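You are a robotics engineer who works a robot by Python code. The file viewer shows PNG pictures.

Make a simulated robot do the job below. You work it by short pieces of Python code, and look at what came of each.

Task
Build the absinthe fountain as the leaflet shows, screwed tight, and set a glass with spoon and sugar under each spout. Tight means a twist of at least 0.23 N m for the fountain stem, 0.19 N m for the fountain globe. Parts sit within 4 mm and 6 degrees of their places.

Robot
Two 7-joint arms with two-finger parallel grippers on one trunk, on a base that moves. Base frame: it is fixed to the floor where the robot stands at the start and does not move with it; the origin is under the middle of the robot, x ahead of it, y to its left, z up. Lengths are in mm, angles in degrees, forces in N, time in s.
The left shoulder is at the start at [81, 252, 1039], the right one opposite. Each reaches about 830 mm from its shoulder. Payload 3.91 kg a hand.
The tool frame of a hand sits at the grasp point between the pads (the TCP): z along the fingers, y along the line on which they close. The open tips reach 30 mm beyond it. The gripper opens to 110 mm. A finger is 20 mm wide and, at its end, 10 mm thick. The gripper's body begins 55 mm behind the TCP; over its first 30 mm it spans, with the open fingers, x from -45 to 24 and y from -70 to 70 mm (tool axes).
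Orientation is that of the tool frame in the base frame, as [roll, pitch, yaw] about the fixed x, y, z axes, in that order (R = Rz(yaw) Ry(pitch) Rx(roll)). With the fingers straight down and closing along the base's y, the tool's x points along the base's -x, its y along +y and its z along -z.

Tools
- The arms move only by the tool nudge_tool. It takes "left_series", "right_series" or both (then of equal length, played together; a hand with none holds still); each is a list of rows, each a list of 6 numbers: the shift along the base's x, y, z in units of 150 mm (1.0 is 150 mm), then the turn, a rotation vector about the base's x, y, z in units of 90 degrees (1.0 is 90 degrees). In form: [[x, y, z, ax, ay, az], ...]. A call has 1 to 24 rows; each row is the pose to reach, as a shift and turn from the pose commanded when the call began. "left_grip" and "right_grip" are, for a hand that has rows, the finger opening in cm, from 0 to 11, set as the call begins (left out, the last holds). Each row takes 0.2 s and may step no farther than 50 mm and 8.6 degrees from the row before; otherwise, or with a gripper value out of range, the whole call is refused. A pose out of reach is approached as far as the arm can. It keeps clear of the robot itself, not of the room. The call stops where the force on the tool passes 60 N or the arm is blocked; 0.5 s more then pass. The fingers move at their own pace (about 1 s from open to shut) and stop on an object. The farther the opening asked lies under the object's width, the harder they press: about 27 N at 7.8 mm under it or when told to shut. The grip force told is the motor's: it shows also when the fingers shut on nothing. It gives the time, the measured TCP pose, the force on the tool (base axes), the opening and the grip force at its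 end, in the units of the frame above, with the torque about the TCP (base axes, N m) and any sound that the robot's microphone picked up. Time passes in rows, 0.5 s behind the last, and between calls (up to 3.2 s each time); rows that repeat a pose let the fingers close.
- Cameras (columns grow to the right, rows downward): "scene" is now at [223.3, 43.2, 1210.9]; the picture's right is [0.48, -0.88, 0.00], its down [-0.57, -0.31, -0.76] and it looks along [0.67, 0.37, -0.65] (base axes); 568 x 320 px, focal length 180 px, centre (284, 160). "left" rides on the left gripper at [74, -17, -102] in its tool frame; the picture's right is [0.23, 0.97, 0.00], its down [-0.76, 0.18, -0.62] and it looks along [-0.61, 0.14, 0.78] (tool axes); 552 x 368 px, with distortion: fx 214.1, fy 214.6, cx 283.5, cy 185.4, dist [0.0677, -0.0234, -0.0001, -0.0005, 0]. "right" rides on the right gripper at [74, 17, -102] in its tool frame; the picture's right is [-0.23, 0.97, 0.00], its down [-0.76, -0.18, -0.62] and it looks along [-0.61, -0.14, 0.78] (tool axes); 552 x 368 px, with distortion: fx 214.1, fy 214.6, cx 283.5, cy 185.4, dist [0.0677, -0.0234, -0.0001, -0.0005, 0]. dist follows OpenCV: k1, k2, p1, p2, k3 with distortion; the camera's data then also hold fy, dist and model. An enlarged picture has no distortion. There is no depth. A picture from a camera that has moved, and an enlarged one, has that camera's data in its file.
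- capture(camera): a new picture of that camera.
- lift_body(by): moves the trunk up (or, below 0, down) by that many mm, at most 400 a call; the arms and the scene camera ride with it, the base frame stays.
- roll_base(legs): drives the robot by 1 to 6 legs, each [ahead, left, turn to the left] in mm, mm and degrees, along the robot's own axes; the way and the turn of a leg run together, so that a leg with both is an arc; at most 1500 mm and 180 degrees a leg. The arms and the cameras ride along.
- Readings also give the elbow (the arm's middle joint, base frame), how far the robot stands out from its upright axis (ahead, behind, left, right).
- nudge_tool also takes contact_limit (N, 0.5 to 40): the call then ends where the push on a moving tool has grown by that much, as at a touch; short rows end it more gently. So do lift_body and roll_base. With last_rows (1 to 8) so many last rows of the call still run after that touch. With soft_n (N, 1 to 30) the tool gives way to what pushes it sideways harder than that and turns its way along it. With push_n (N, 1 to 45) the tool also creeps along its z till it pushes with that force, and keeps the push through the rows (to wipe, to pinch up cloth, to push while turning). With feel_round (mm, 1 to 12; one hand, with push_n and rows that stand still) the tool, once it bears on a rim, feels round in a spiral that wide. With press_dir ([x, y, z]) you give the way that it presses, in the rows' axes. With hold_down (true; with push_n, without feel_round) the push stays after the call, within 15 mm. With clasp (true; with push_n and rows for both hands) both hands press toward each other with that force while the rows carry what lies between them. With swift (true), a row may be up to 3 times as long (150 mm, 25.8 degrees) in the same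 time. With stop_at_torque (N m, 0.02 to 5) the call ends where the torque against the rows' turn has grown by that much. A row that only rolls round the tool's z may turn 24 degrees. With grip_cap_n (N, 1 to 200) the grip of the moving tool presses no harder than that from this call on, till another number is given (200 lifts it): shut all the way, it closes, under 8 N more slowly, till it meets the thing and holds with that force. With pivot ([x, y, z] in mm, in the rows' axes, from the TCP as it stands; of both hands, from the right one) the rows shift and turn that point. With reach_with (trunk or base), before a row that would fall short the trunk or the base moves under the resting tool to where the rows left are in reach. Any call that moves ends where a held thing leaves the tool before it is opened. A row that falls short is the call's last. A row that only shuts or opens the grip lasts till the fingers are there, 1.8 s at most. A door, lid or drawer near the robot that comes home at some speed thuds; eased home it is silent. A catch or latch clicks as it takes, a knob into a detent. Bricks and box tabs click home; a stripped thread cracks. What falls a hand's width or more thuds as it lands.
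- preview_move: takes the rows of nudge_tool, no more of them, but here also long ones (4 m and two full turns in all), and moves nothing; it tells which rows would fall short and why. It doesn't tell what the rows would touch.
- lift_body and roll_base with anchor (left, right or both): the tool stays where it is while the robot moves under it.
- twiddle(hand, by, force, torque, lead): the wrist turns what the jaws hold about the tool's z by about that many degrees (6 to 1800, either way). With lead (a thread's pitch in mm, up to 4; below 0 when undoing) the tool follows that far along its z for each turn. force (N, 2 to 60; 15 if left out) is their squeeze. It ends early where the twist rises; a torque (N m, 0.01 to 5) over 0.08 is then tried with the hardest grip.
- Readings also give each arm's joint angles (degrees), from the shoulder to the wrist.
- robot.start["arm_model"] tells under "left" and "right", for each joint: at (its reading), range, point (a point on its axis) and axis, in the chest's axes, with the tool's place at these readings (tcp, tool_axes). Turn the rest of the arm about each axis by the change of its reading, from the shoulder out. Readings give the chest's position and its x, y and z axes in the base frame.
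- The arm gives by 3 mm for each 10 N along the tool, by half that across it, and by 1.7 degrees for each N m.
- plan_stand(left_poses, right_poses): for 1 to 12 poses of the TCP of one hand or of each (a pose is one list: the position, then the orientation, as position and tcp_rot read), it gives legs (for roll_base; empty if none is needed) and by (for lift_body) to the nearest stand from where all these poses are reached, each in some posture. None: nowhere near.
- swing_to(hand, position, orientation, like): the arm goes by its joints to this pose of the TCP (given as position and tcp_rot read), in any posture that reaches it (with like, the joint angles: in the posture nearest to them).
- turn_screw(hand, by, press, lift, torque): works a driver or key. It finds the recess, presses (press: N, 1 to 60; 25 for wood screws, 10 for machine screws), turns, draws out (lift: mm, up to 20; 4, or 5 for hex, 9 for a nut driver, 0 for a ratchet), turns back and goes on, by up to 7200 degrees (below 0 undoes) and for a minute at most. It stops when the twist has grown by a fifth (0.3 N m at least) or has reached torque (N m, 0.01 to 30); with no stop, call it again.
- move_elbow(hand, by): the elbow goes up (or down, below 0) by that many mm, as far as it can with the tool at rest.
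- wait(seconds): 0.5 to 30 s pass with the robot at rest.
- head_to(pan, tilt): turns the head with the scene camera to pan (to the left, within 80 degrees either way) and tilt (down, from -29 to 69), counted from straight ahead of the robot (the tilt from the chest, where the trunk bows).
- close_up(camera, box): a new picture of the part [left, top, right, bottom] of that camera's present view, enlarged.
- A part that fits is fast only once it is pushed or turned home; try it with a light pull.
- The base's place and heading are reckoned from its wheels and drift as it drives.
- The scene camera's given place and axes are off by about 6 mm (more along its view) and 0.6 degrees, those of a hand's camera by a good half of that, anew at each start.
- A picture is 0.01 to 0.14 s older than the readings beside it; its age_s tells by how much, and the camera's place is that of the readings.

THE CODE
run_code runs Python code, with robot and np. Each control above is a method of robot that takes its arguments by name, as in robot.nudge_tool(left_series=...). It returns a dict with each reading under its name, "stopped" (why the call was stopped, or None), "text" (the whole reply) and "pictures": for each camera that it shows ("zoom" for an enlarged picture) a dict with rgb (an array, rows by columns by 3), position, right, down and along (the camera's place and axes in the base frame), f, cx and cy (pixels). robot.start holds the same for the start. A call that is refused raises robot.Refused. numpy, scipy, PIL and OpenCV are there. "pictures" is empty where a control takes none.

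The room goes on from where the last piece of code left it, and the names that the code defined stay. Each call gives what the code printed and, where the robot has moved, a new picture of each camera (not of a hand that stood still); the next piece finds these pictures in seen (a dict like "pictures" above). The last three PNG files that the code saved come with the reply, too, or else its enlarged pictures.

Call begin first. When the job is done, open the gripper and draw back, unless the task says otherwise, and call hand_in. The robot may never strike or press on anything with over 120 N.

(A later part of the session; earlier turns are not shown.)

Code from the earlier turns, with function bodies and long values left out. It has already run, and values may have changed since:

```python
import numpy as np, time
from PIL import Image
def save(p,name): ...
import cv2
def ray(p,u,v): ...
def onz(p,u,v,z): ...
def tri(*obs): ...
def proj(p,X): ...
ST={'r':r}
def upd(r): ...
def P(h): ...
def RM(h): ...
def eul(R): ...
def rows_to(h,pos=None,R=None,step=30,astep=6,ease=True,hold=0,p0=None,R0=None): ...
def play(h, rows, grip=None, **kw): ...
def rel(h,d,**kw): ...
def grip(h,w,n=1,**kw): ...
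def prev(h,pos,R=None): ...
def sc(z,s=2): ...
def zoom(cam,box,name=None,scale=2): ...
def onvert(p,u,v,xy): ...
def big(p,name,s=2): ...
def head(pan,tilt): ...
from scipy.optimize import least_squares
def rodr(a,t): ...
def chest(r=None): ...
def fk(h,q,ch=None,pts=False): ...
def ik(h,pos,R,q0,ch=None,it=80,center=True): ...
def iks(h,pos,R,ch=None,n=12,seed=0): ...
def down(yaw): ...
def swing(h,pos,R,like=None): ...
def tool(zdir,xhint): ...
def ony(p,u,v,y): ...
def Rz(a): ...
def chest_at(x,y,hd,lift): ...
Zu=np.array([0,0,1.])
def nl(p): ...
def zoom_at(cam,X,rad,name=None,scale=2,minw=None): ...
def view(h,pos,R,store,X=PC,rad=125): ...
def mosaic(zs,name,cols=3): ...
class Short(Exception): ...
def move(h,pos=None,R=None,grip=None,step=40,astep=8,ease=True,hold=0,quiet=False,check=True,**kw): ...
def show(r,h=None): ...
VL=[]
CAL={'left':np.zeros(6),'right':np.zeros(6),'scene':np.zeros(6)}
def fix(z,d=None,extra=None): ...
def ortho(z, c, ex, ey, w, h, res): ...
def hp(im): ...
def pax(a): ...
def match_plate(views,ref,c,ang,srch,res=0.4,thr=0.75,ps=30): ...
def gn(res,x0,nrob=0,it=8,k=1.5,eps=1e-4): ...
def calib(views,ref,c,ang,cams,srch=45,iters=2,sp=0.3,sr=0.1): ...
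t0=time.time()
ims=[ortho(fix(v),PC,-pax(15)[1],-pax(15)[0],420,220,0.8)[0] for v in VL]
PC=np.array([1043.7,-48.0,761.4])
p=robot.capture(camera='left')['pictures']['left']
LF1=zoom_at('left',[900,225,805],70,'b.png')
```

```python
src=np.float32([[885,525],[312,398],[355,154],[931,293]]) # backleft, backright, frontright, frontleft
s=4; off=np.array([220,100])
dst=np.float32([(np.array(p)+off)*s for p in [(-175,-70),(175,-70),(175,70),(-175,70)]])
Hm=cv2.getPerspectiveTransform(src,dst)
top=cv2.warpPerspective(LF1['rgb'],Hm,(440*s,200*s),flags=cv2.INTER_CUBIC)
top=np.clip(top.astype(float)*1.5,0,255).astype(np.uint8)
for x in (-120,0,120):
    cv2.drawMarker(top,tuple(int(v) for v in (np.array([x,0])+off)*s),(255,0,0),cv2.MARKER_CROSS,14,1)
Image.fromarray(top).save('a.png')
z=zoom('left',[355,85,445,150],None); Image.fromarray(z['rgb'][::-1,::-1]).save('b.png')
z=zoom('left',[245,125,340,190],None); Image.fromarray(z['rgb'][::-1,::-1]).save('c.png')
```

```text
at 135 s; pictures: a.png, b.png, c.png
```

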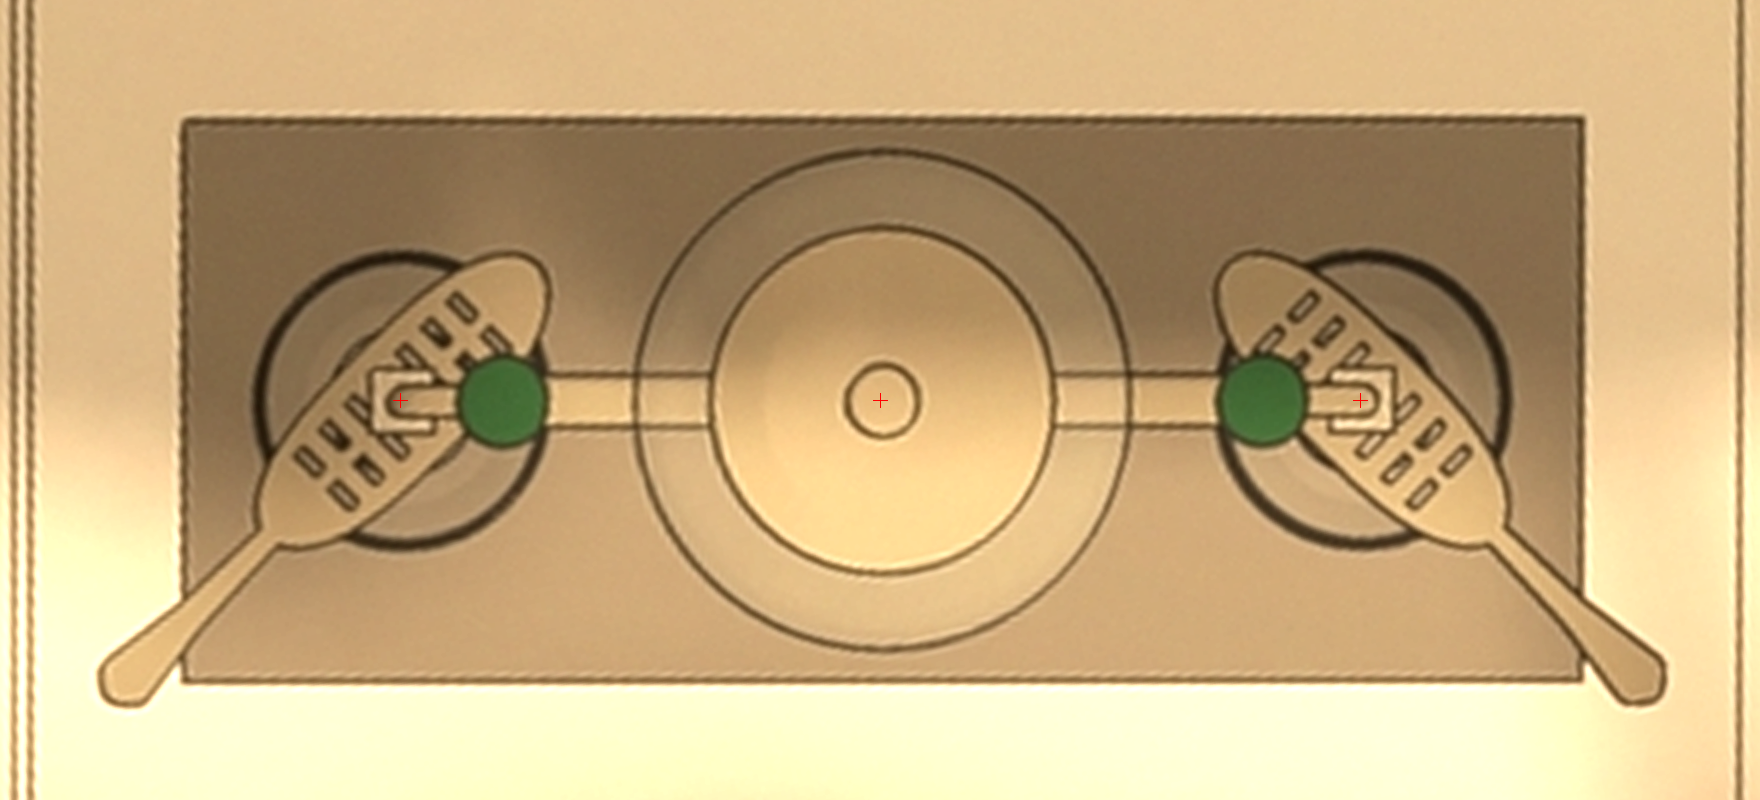

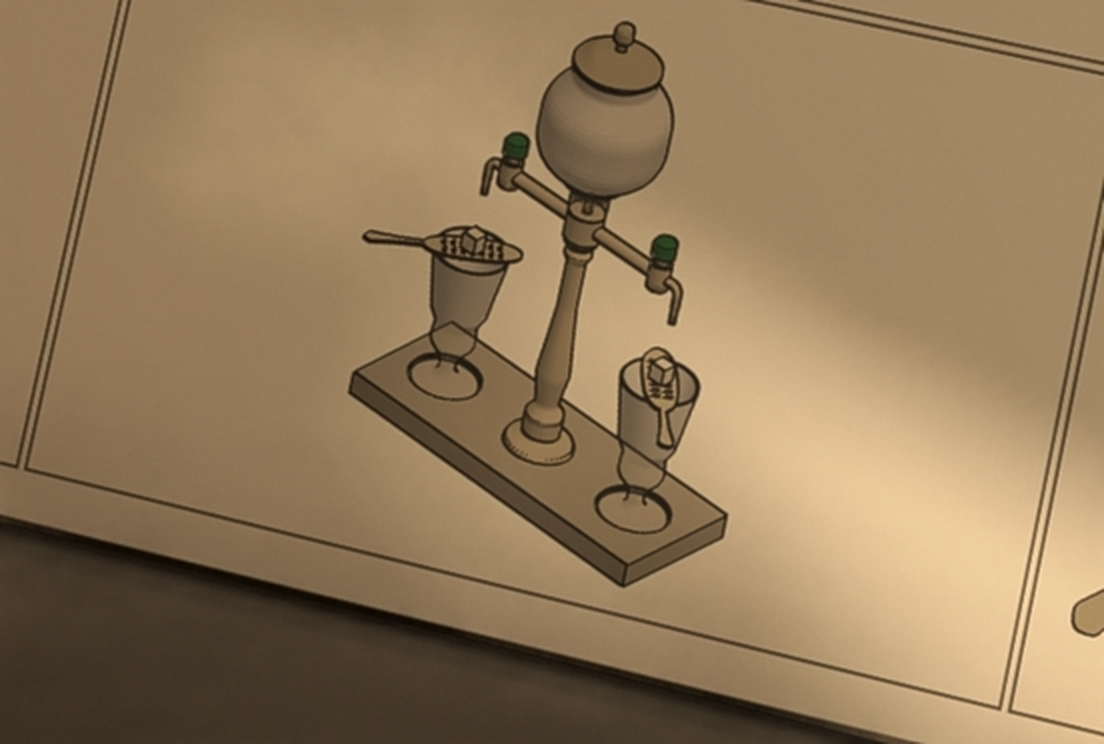

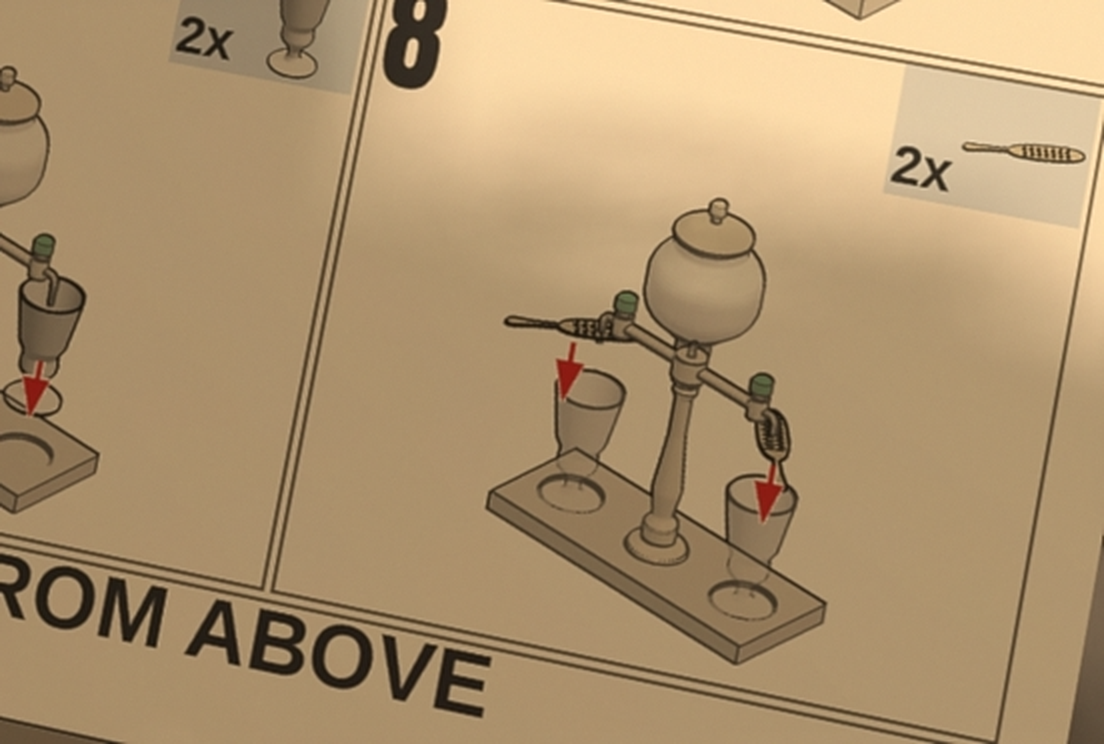

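```python
move('left',[780,240,1100],down(200),quiet=True)
VB=[]
XS=np.array([665,445,880.])
def view2(h,pos,R,store,targets,**kw):
    move(h,pos,R,quiet=True,hold=2,**kw); upd(robot.wait(seconds=0.5))
    out={}
    for n,(X,rad) in targets.items(): out[n]=fix(zoom_at(h,X,rad,scale=1))
    p=robot.capture(camera=h)['pictures'][h]; p['cam']=h; out['full']=fix(p)
    store.append(out); print(P(h),eul(RM(h)),[round(x) for x in ST['r'][h+'_joint angles']]); return out
TG={'stem':(XS,130),'stemtop':([665,445,975],40),'stemfoot':([665,445,770],40),'globe':([600,565,840],90),'hub':([500,479,800],110),'keys':([466,369,780],55),'lid':([397,523,780],55)}
view2('left',[640,400,1090],down(215),VB,TG)
view2('left',[520,400,1000],tool([0.35,0.25,-0.9],[-1,-0.6,0]),VB,TG)
view2('left',[470,520,1000],tool([0.3,0,-0.9],[-1,0,0]),VB,TG)
mosaic([v[k] for v in VB for k in ('full','stem','globe')],'a.png')
```

```text
[ 639.8  401.5 1090. ] [-179.8    0.1 -144.9] [109, 118, -80, 123, 96, -101, 37]
left t 141.3 pos [550.5, 399.9, 1021.3] rot [178.3, 19.3, -148.2] F [-0.3, -0.4, 0.4] T [0.04, 0.04, 0.0] w 110.0 ff 0.0 q [88, 147, -92, 139, 80, -54, 25]
  STOP: None {'left hand out of reach, approached as far as the arm can': 'row 5 (row 5: joint 2 at its end (1 is at the shoulder); short by 26.0 mm and 4.0 degrees)'}
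Traceback (most recent call last):
  File "code32", line 12, in <module>
    view2('left',[520,400,1000],tool([0.35,0.25,-0.9],[-1,-0.6,0]),VB,TG)
    ~~~~~^^^^^^^^^^^^^^^^^^^^^^^^^^^^^^^^^^^^^^^^^^^^^^^^^^^^^^^^^^^^^^^^
  File "code32", line 5, in view2
    move(h,pos,R,quiet=True,hold=2,**kw); upd(robot.wait(seconds=0.5))
    ~~~~^^^^^^^^^^^^^^^^^^^^^^^^^^^^^^^^
  File "code23", line 6, in move
    if check and (short or (r['stopped'] and not kw)): raise Short(str(r['stopped'])+str([r[k] for k in short]))
                                                       ^^^^^^^^^^^^^^^^^^^^^^^^^^^^^^^^^^^^^^^^^^^^^^^^^^^^^^^^^
Short: None['row 5 (row 5: joint 2 at its end (1 is at the shoulder); short by 26.0 mm and 4.0 degrees)']
at 141 s; pictures: scene, left, 164_zoom.png, 166_zoom.png, 168_zoom.png
```

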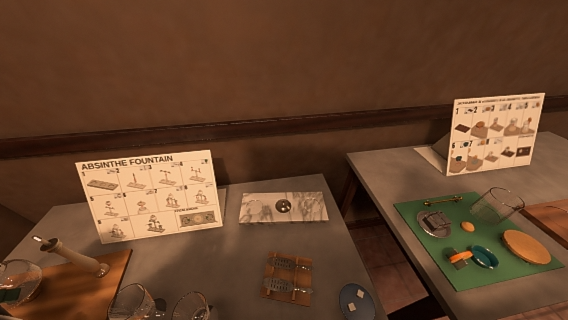

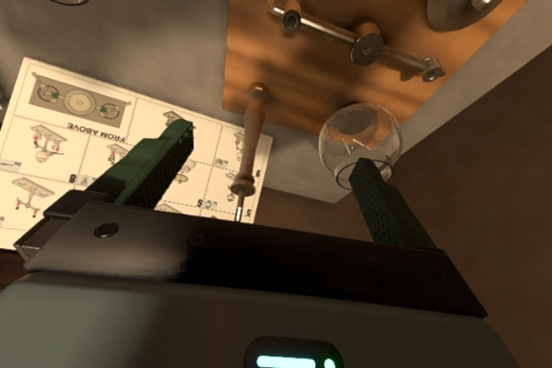

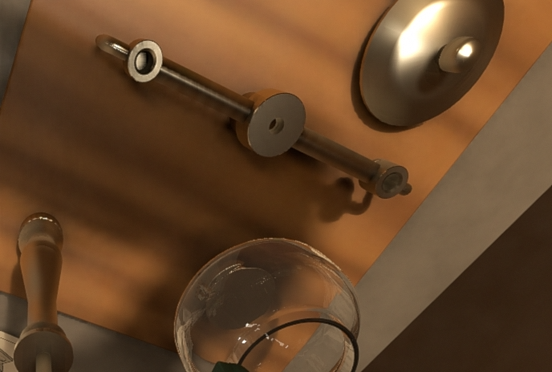

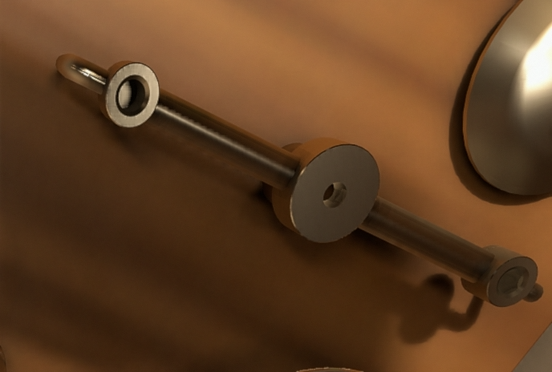

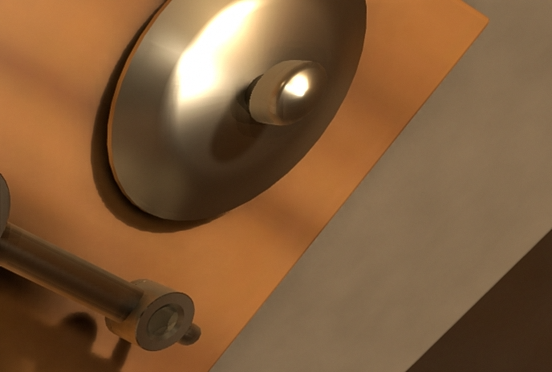

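```python
view2('left',P('left'),RM('left'),VB,TG)
view2('left',[500,500,1020],tool([0.12,0,-0.99],[-1,-0.1,0]),VB,TG)
view2('left',[560,600,1030],tool([0.15,-0.2,-0.95],[-0.6,0.8,0]),VB,TG)
mosaic([v[k] for v in VB for k in ('stem','stemtop','stemfoot')],'a.png')
mosaic([v[k] for v in VB for k in ('globe','hub','keys')],'b.png')
```

```text
[ 551.   399.9 1021.3] [ 178.3   19.3 -148.3] [88, 147, -92, 139, 80, -54, 25]
[ 498.9  498.3 1021.2] [-179.5    7.1 -174.4] [86, 140, -91, 110, 104, -66, -30]
[ 561.   600.5 1027.8] [-179.7   14.5  126.9] [94, 115, -89, 70, 112, -86, -103]
at 148 s; pictures: scene, left, a.png, b.png
```

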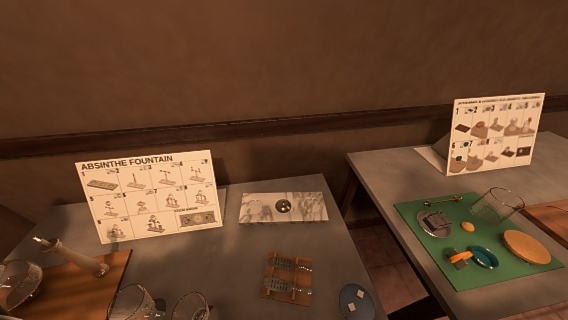

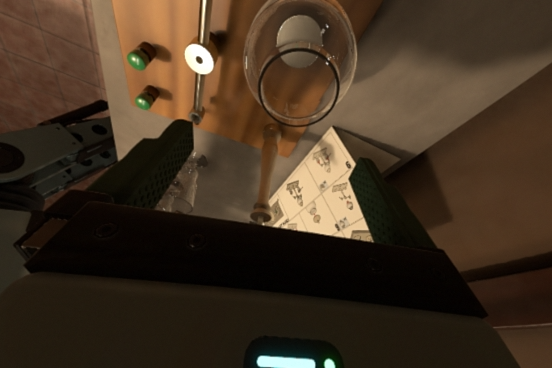

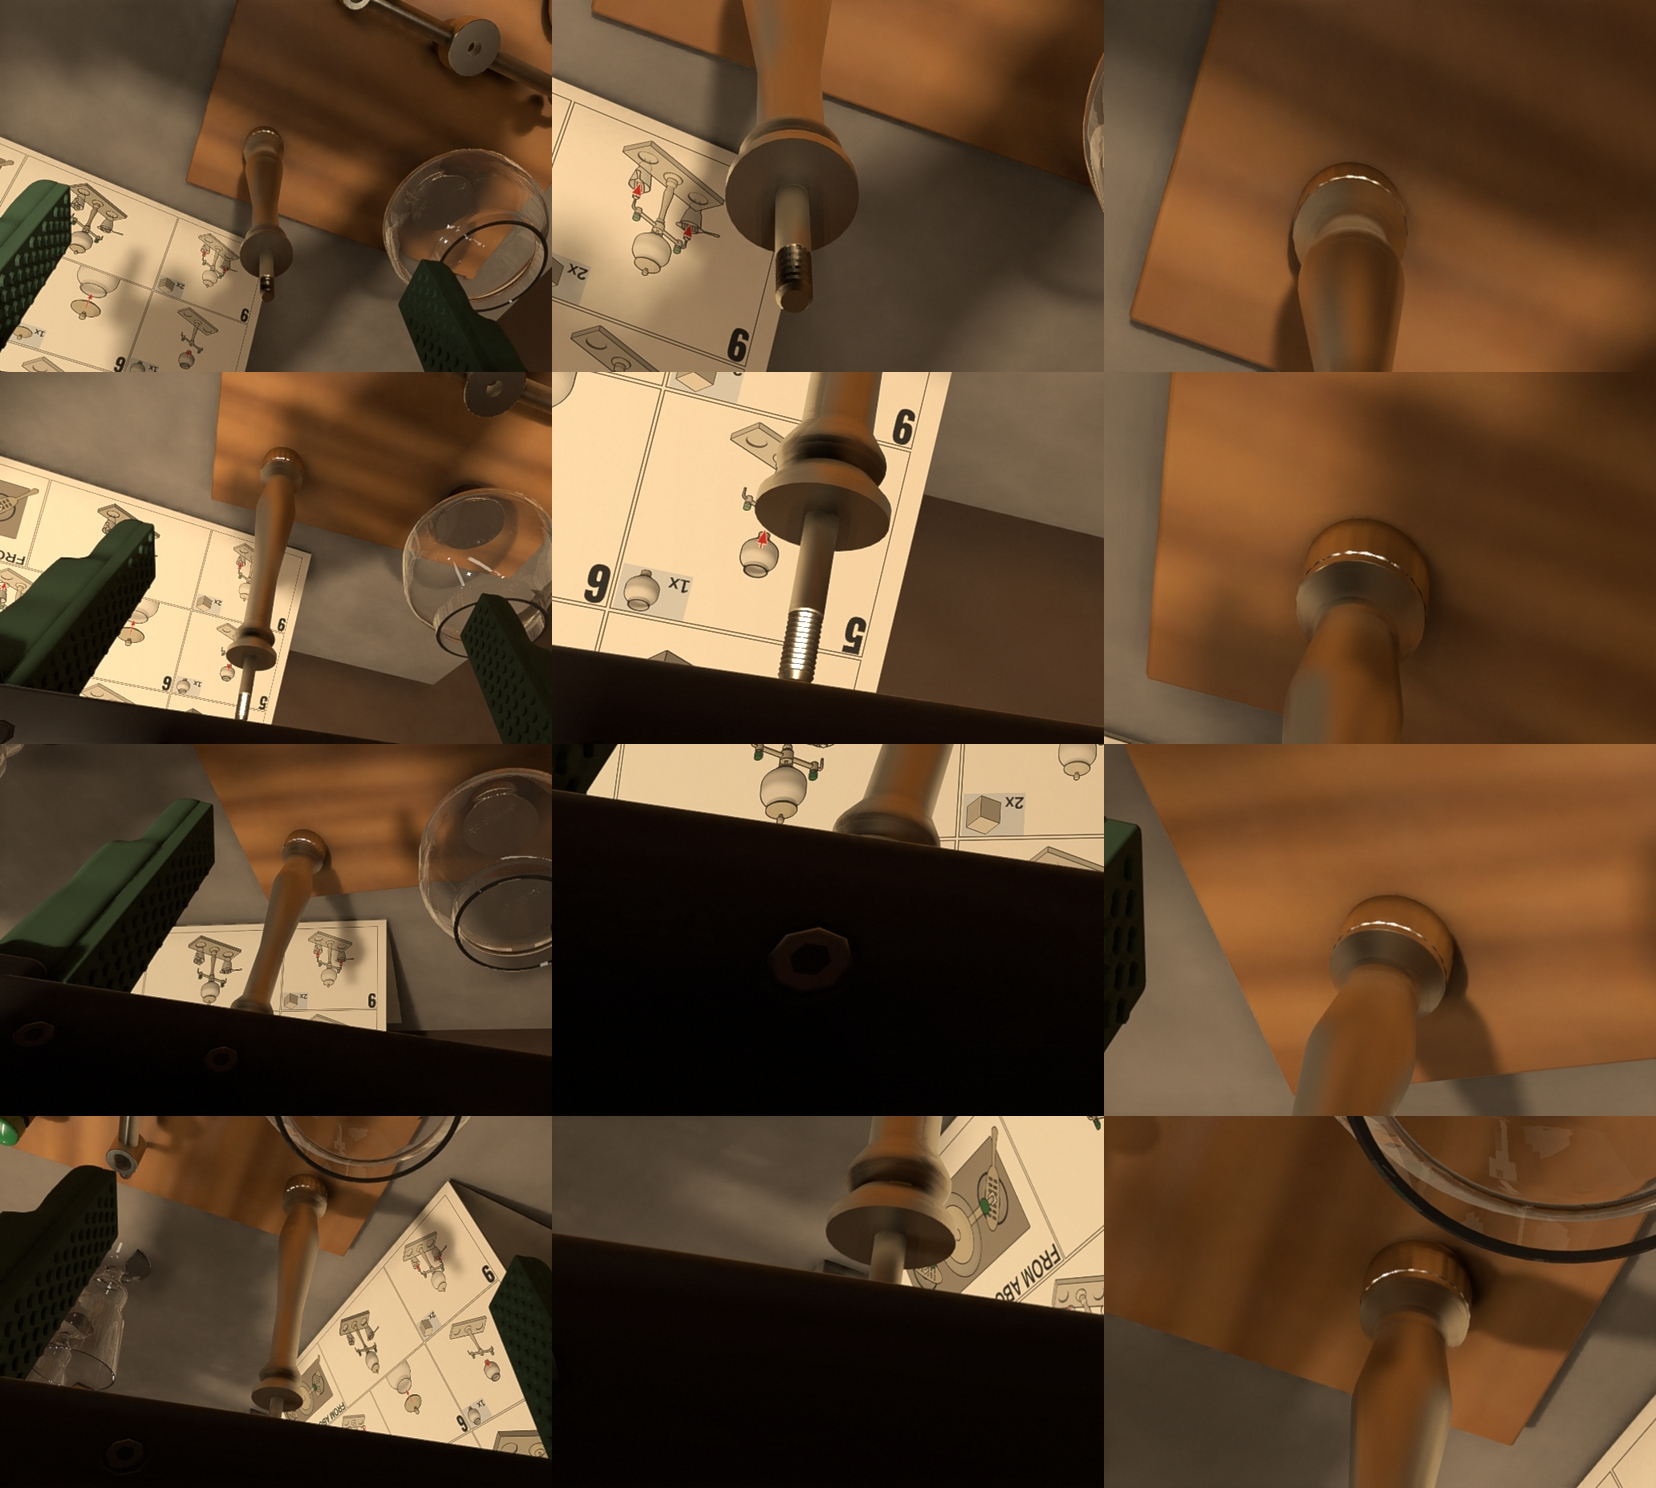

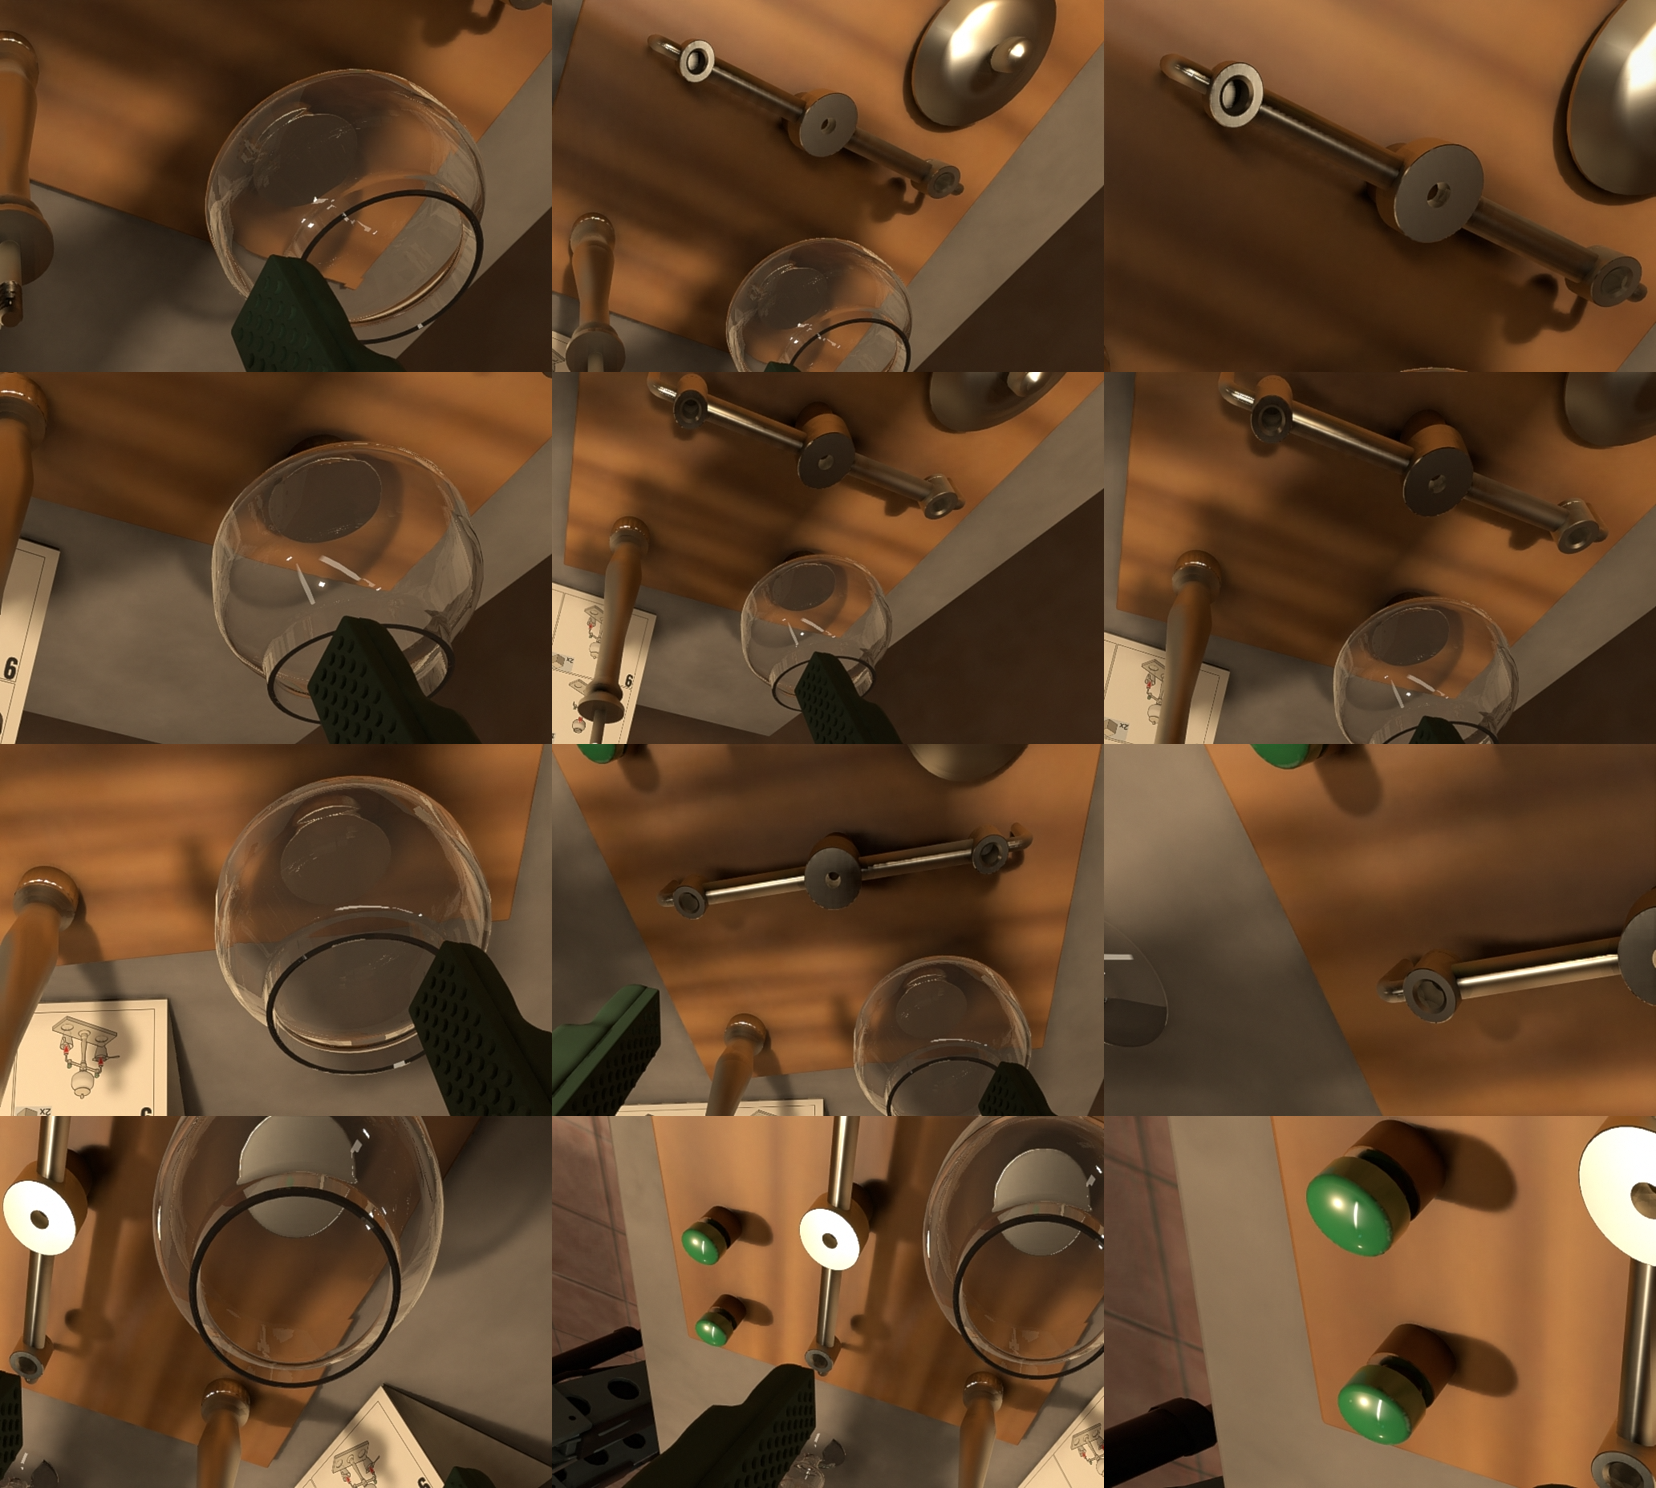

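```python
from scipy.ndimage import map_coordinates
def circ(c,n=60,ax=None):
    t=np.linspace(0,2*np.pi,n,endpoint=False)
    if ax is None: return np.c_[c[0]+c[3]*np.cos(t),c[1]+c[3]*np.sin(t),np.full(n,c[2])]
    a=np.array(ax,float)/np.linalg.norm(ax); e1=np.cross(a,[0,1,0]);e1/=np.linalg.norm(e1);e2=np.cross(a,e1)
    return np.array(c[:3])+c[3]*(np.cos(t)[:,None]*e1+np.sin(t)[:,None]*e2)
def fitc(obs,c0,fixed={}):
    # obs: list of (view,[(u,v),...]); horizontal circle x,y,z,r
    rays=[ray(p,u,v) for p,uv in obs for u,v in uv]; O=np.array([r[0] for r in rays]);D=np.array([r[1] for r in rays])
    def res(c):
        X=O+D*((c[2]-O[:,2])/D[:,2])[:,None]; d=X[:,:2]-c[:2]; rr=np.linalg.norm(d,axis=1); n=d/rr[:,None]
        w=np.sqrt(1-((n*D[:,:2]).sum(1))**2/np.maximum(1e-9,(n*D[:,:2]).sum(1)**2+D[:,2]**2))
        return np.r_[(rr-c[3])*w,[100*(c[k]-v) for k,v in fixed.items()]]
    s=least_squares(res,np.array(c0,float),loss='soft_l1',f_scale=0.3)
    return s.x,float(np.median(np.abs(res(s.x))))
def edges(p,c,w=4,n=72,mode='edge',thr=3):
    X=circ(c,n); uv=proj(p,X); t=np.roll(uv,-1,0)-np.roll(uv,1,0); nr=np.c_[t[:,1],-t[:,0]]; nr/=np.linalg.norm(nr,axis=1)[:,None]
    im=cv2.GaussianBlur(p['rgb'].astype(np.float32),(0,0),0.8); ss=np.arange(-w-1,w+1.01,0.25); out=[]
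    for q,m in zip(uv,nr):
        if not(w+2<q[0]<im.shape[1]-w-2 and w+2<q[1]<im.shape[0]-w-2): continue
        pts=q+ss[:,None]*m; pr=np.stack([map_coordinates(im[...,k],[pts[:,1],pts[:,0]],order=3,prefilter=False) for k in range(3)],1)
        if mode=='edge': g=np.linalg.norm(pr[8:]-pr[:-8],axis=1)
        else: b=pr.sum(1); g=np.median(b)-b[4:-4]
        i=g.argmax()
        if g[i]>thr and 0<i<len(g)-1: out.append(tuple(q+ss[4:-4][i]*m))
    return out
def refine(views,c,ws=(5,3,2),mode='edge',fixed={},thr=3):
    for w in ws:
        obs=[(p,edges(p,c,w,mode=mode,thr=thr)) for p in views]; c,e=fitc(obs,c,fixed)
    with np.printoptions(precision=2): print('circle',c,'err',round(e,3),[len(o[1]) for o in obs])
    return c
def draw(p,cs,pts=(),s=1,col=(0,255,255)):
    im=cv2.resize(p['rgb'],None,fx=s,fy=s,interpolation=cv2.INTER_CUBIC)
    for c in cs:
        uv=(proj(p,circ(c,40) if np.ndim(c)==1 else c)+0.5)*s-0.5
        for u,v in uv:
            if abs(u)<5000 and abs(v)<5000: cv2.circle(im,(int(u*16),int(v*16)),12,col,-1,cv2.LINE_AA,4)
    for X in pts:
        u,v=(proj(p,X)[0]+0.5)*s-0.5; cv2.drawMarker(im,(int(round(u)),int(round(v))),(255,0,255),cv2.MARKER_CROSS,9,1)
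    return im
c,e=fitc([(VB[0]['stemtop'],[(174,197),(306,197),(240,141),(212,245)]),(VB[1]['stemtop'],[(203,135),(338,151),(268,111),(295,178)]),(VB[3]['stemtop'],[(274,116),(402,127),(338,89),(362,154)])],[665,445,960,15]); print(c,e)
FL=refine([VB[i]['stemtop'] for i in (0,1,3)],c)
print('pin top',onvert(VB[0]['stemtop'],242,297,FL),'thread start',onvert(VB[1]['stemtop'],251,242,FL))
# foot ring (bright upper edge of the foot) and bottom
c,e=fitc([(VB[0]['stemfoot'],[(190,225),(303,225),(246,176)]),(VB[1]['stemfoot'],[(193,222),(322,245),(255,181)]),(VB[2]['stemfoot'],[(227,215),(346,238),(282,180)]),(VB[3]['stemfoot'],[(257,190),(368,197),(312,154)])],[665,445,780,15]); print('foot ring',c,e)
c2,e=fitc([(VB[0]['stemfoot'],[(246,162)]),(VB[1]['stemfoot'],[(255,146)]),(VB[2]['stemfoot'],[(290,151)]),(VB[3]['stemfoot'],[(316,124)])],[c[0],c[1],760,c[3]],{0:c[0],1:c[1],3:c[3]}); print('foot bottom',c2,e)
print('board corner',tri((VB[0]['stemfoot'],26,318),(VB[1]['stemfoot'],43,305),(VB[3]['stemfoot'],407,327)))
mosaic([draw(VB[i]['stemtop'],[FL]) for i in (0,1,3)]+[draw(VB[i]['stemfoot'],[c,c2]) for i in (0,1,3)],'a.png')
```

```text
[677.6 454.4 955.4  15.7] 0.3098974481172254
circle [677.96 454.25 954.92  15.93] err 0.193 [67, 49, 69]
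pin top [678.1 454.2 995.5] thread start [678.1 454.  980.8]
foot ring [678.3 454.6 771.1  18.6] 0.21634803974901143
foot bottom [678.3 454.6 755.7  18.6] 0.0737402731598441
board corner (array([757.8, 428.7, 753.3]), [0.56, 0.87, 1.03])
at 148 s; pictures: a.png
```

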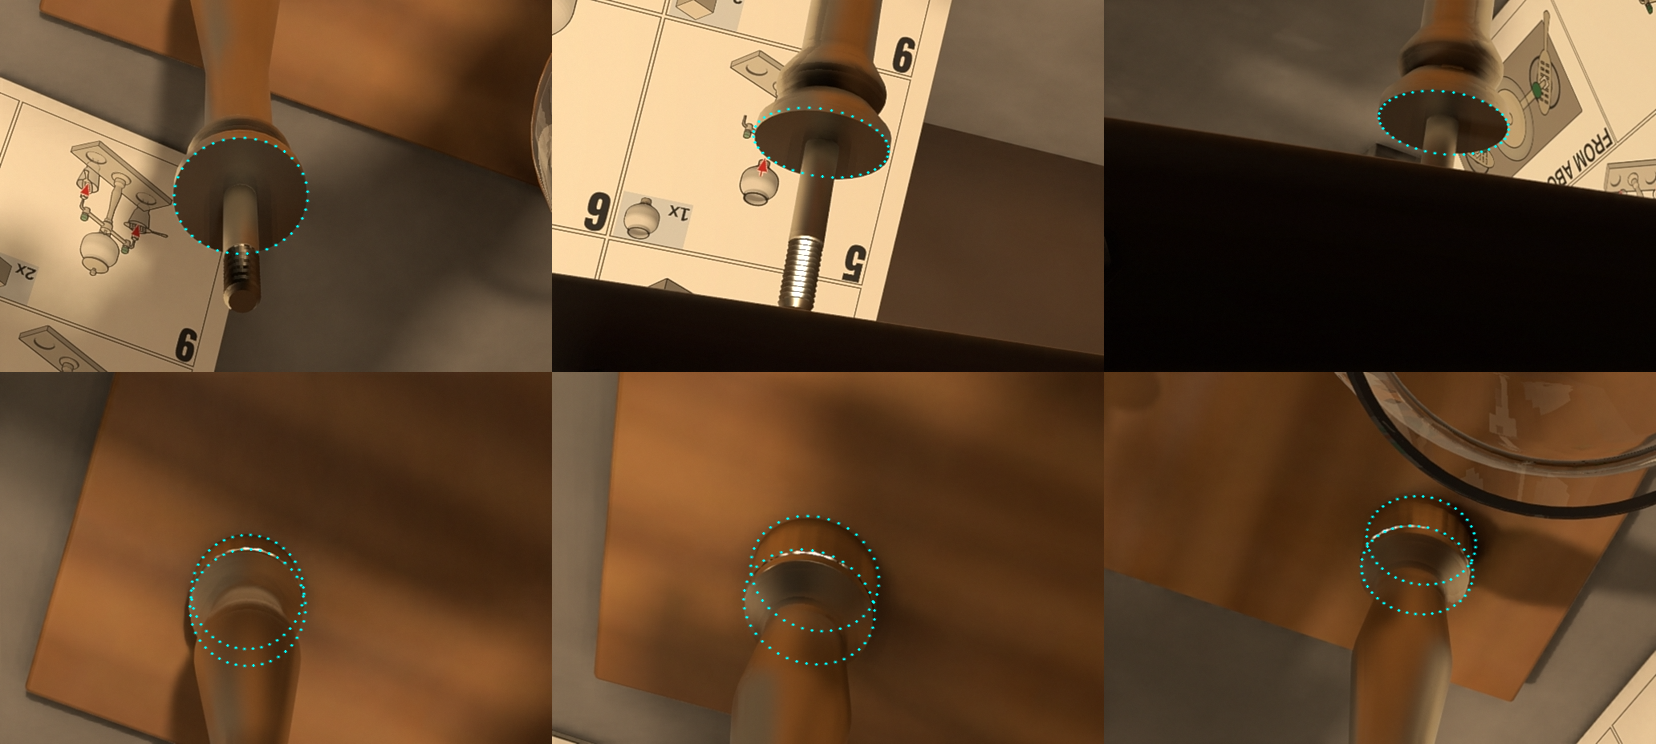

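```python
def side(p,c,w,h,res,grid=10):
    c=np.array(c,float); d=c-p['position']; d[2]=0; d/=np.linalg.norm(d); ex=np.cross(d,Zu)
    im,G=ortho(p,c,ex,-Zu,w,h,res); im=np.clip(im*1.4,0,255).astype(np.uint8)
    H,W=im.shape[:2]
    for z in np.arange(np.ceil((c[2]-h/2)/grid)*grid,c[2]+h/2,grid):
        v=int(round((c[2]-z)/res+H/2)); cv2.line(im,(0,v),(12,v),(0,255,255),1); cv2.putText(im,str(int(z)),(14,v+4),cv2.FONT_HERSHEY_SIMPLEX,0.4,(0,255,255),1)
    for x in np.arange(-np.floor(w/2/grid)*grid,w/2,grid):
        u=int(round(x/res+W/2)); cv2.line(im,(u,0),(u,18 if x==0 else 8),(0,255,255),1)
    return im
VLf=[fix(v) for v in VL]
BT=refine([VLf[i] for i in (1,3,5,6,10)],np.array([1043.7,-48,775,19.]),ws=(6,4,2))
BB=refine([VLf[i] for i in (0,1,2,3,4,5,6,10)],np.array([1043.7,-48,762,33.5]),ws=(4,3,2))
head(8,35)
ZP=zoom_at('scene',[1043.7,-48,780],30,scale=1)
mosaic([side(VB[1]['stemtop'],[678,454.3,960],70,90,0.15),side(VLf[8],[1043.7,-48,780],90,90,0.15),side(VLf[9],[1043.7,-48,780],90,90,0.15)],'a.png')
mosaic([draw(VLf[i],[BT,BB]) for i in (1,3,6,7,8,9)],'b.png')
```

```text
circle [1043.95  -47.12  772.79   18.09] err 0.464 [58, 69, 64, 68, 63]
circle [1043.55  -47.26  762.04   33.93] err 0.348 [72, 69, 72, 72, 72, 72, 48, 62]
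at 149 s; pictures: scene, a.png, b.png
```

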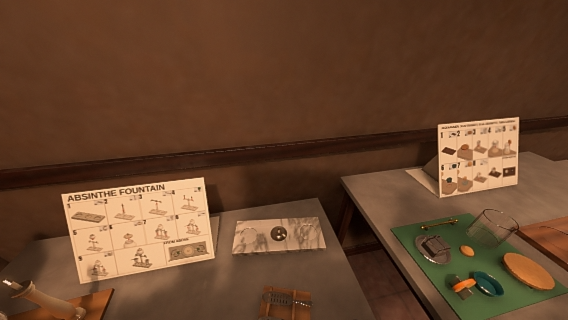

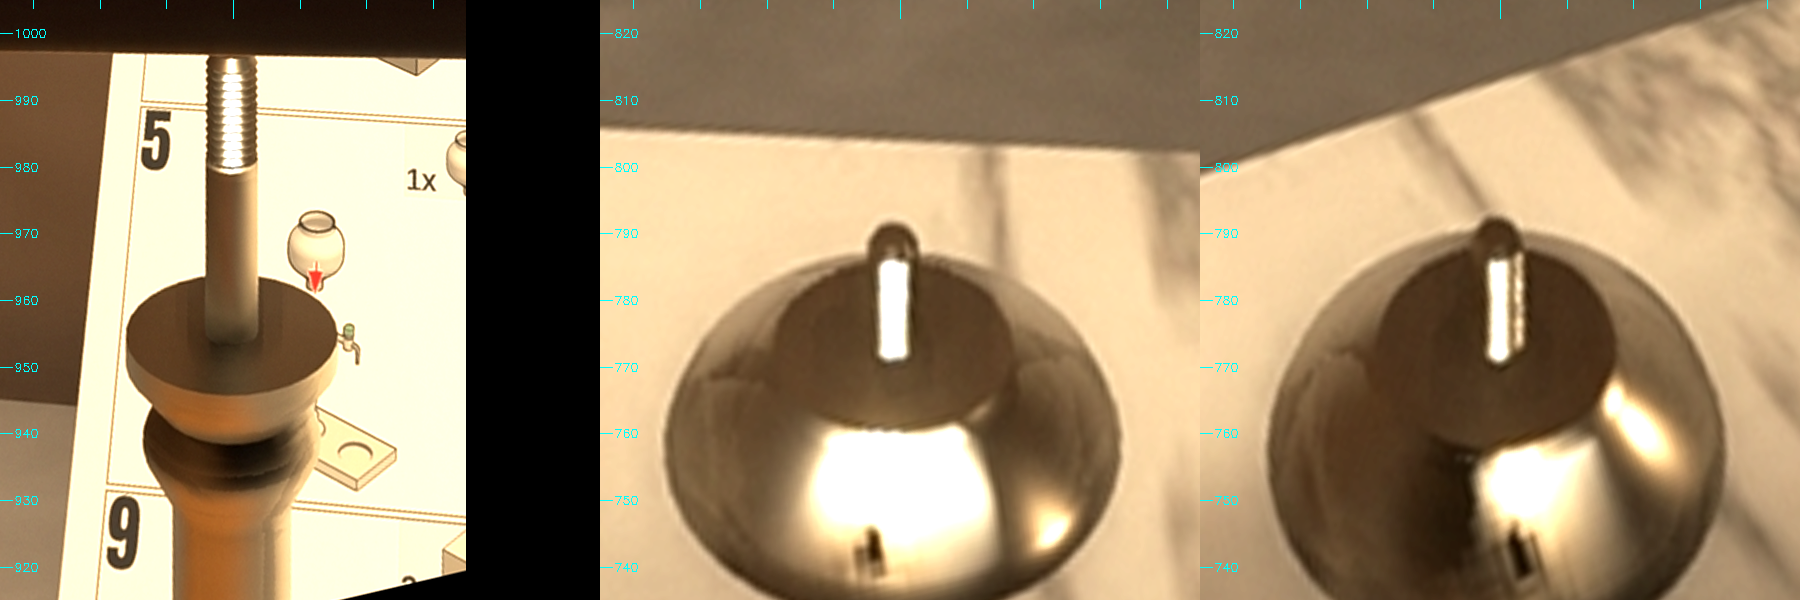

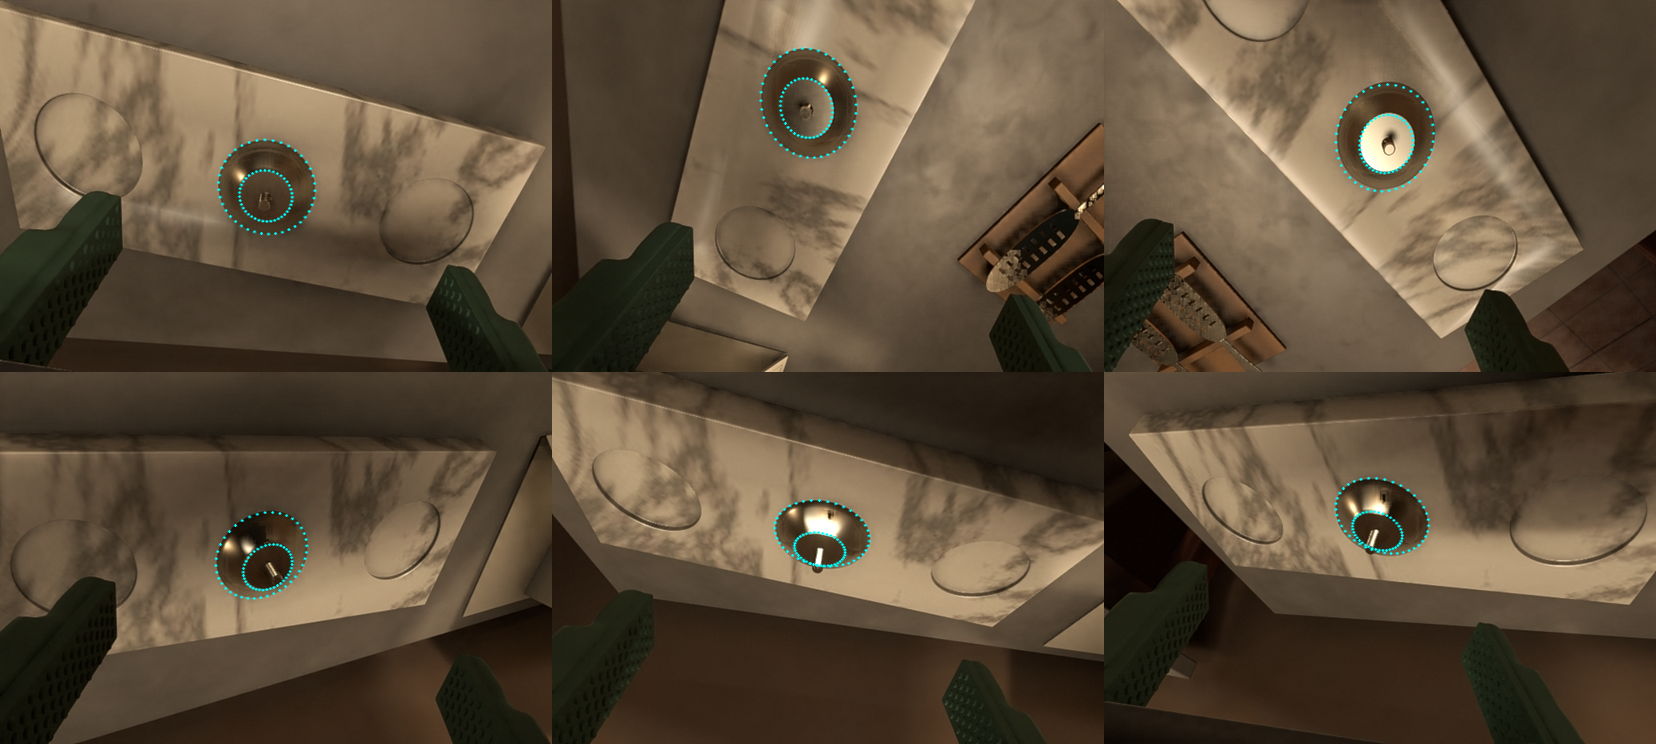

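```python
STUD=np.array([1043.7,-47.2,773.3]); PC=np.array([1043.7,-47.3,761.4])
def fine(h,pos,R,tol=0.45,atol=0.25,n=4,**kw):
    for i in range(n):
        e=np.array(pos)-P(h); a=np.degrees((R*RM(h).inv()).magnitude())
        if np.linalg.norm(e)<tol and a<atol: break
        move(h,pos,R,quiet=True,hold=2,**kw)
    show(ST['r'],h)
def snap(cam):
    p=robot.capture(camera=cam)['pictures'][cam]; p['cam']=cam
    if cam!='scene': p['tcp']=P(cam);p['R']=RM(cam)
    return fix(p)
def Z(cam,X,rad): return fix(zoom_at(cam,X,rad,scale=1))
move('left',[620,520,1080],down(170),quiet=True)
move('left',[678,454.3,1060],down(190),grip=60,quiet=True)
fine('left',[678,454.3,1040],down(190))
z1=Z('left',[678,454.3,960],40)
move('left',[678,454.3,985],down(190),step=15,quiet=True)
fine('left',[678,454.3,985],down(190))
z2=Z('left',[678,454.3,960],50)
c=refine([z1,z2],FL.copy(),fixed={3:15.93})
mosaic([draw(z1,[FL]),draw(z2,[FL])],'a.png',2)
```

```text
left t 155.5 pos [677.4, 453.4, 1041.3] rot [179.8, -0.3, -170.2] F [0.7, 0.0, 0.0] T [0.0, -0.01, 0.0] w 59.9 ff 0.0 q [79, 112, -71, 109, 97, -81, 5]
  STOP: None {'left_mean force': [0.2, -0.46, 0.85], 'right_mean force': [0.18, -0.58, -0.42]}
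left t 159.9 pos [677.7, 454.3, 985.0] rot [-179.7, 0.2, -170.2] F [0.2, 0.1, -0.5] T [0.01, 0.02, -0.02] w 59.9 ff 0.0 q [78, 110, -80, 108, 94, -71, 5]
  STOP: None {'left_mean force': [-0.03, 0.02, -0.13], 'right_mean force': [0.26, -0.38, -0.54]}
circle [676.7  455.73 955.3   15.93] err 0.073 [37, 64]
at 160 s; pictures: scene, left, a.png
```

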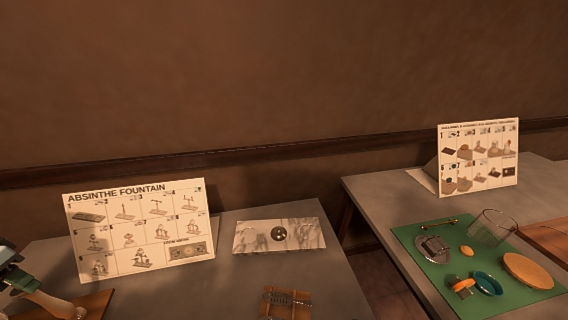

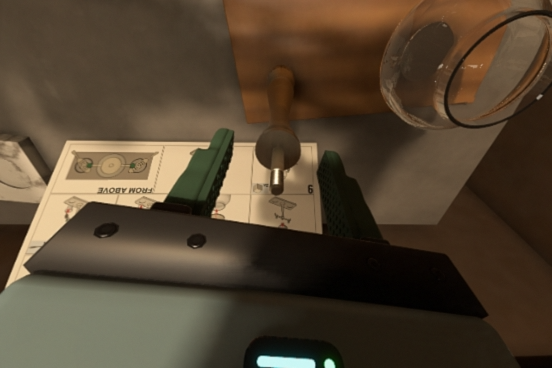

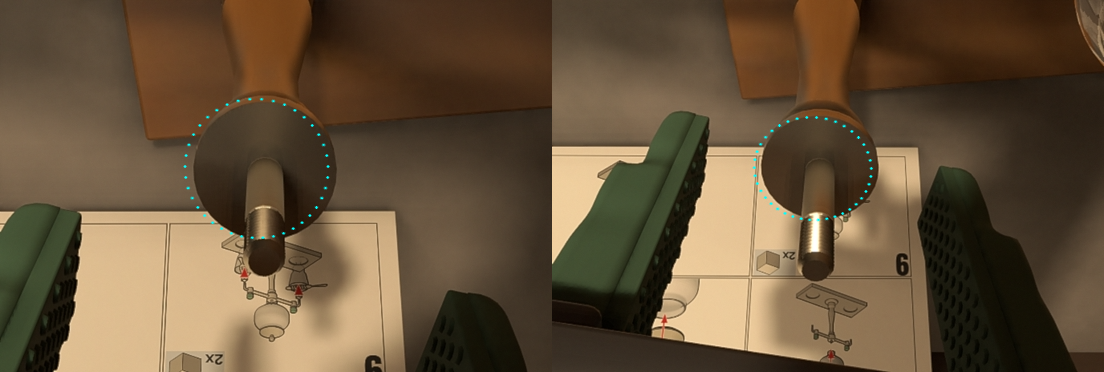

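```python
def show(r,h=None):
    hs=[h] if h else ['left','right']
    for h in hs:
        print(h,'t',r.get('t'),'pos',r.get(h+'_position'),'rot',r.get(h+'_tcp_rot'),'F',r.get(h+'_mean force',r.get(h+'_wrist_force')),'T',r.get(h+'_ft_torque'),'w',r.get(h+'_grip_width'),'ff',r.get(h+'_finger_force'),'q',[round(x) for x in r.get(h+'_joint angles',[])])
    known=('stopped','text','t','pictures','trunk travel left (down, up)','robot x, y, heading','stands out','chest position','chest axes','head pan, tilt')
    std=('position','tcp_rot','wrist_force','ft_torque','grip_width','finger_force','joint angles','elbow','mean force')
    ex={k:v for k,v in r.items() if k not in known and not any(k==hh+'_'+s for hh in('left','right') for s in std) and 'joints allow' not in k}
    if r.get('stopped') or ex: print('  STOP:',r.get('stopped'),ex)
def intool(h,X): return RM(h).inv().apply(np.array(X)[:3]-P(h))
move('left',[676.7,455.7,956],down(190),step=12,hold=2)
z2=Z('left',[677,455.5,965],45)
c=refine([z2],c,ws=(8,4,2),fixed={3:15.93}); print(intool('left',c), ST['r']['chest position'],ST['r']['robot x, y, heading'])
mosaic([draw(z2,[c],[P('left')],s=2)],'a.png',1)
```

```text
left t 161.2 pos [677.0, 456.2, 954.6] rot [-179.9, -0.2, -170.0] F [-0.19, 0.43, 0.06] T [0.04, 0.0, -0.04] w 59.9 ff 0.1 q [76, 108, -83, 107, 93, -67, 5]
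circle [677.64 454.53 954.74  15.93] err 0.032 [61]
[-0.3 -1.8 -0.1] [476.6, -170.9, 1230.7] [462.8, -170.3, 3.3]
at 161 s; pictures: scene, left, a.png
```

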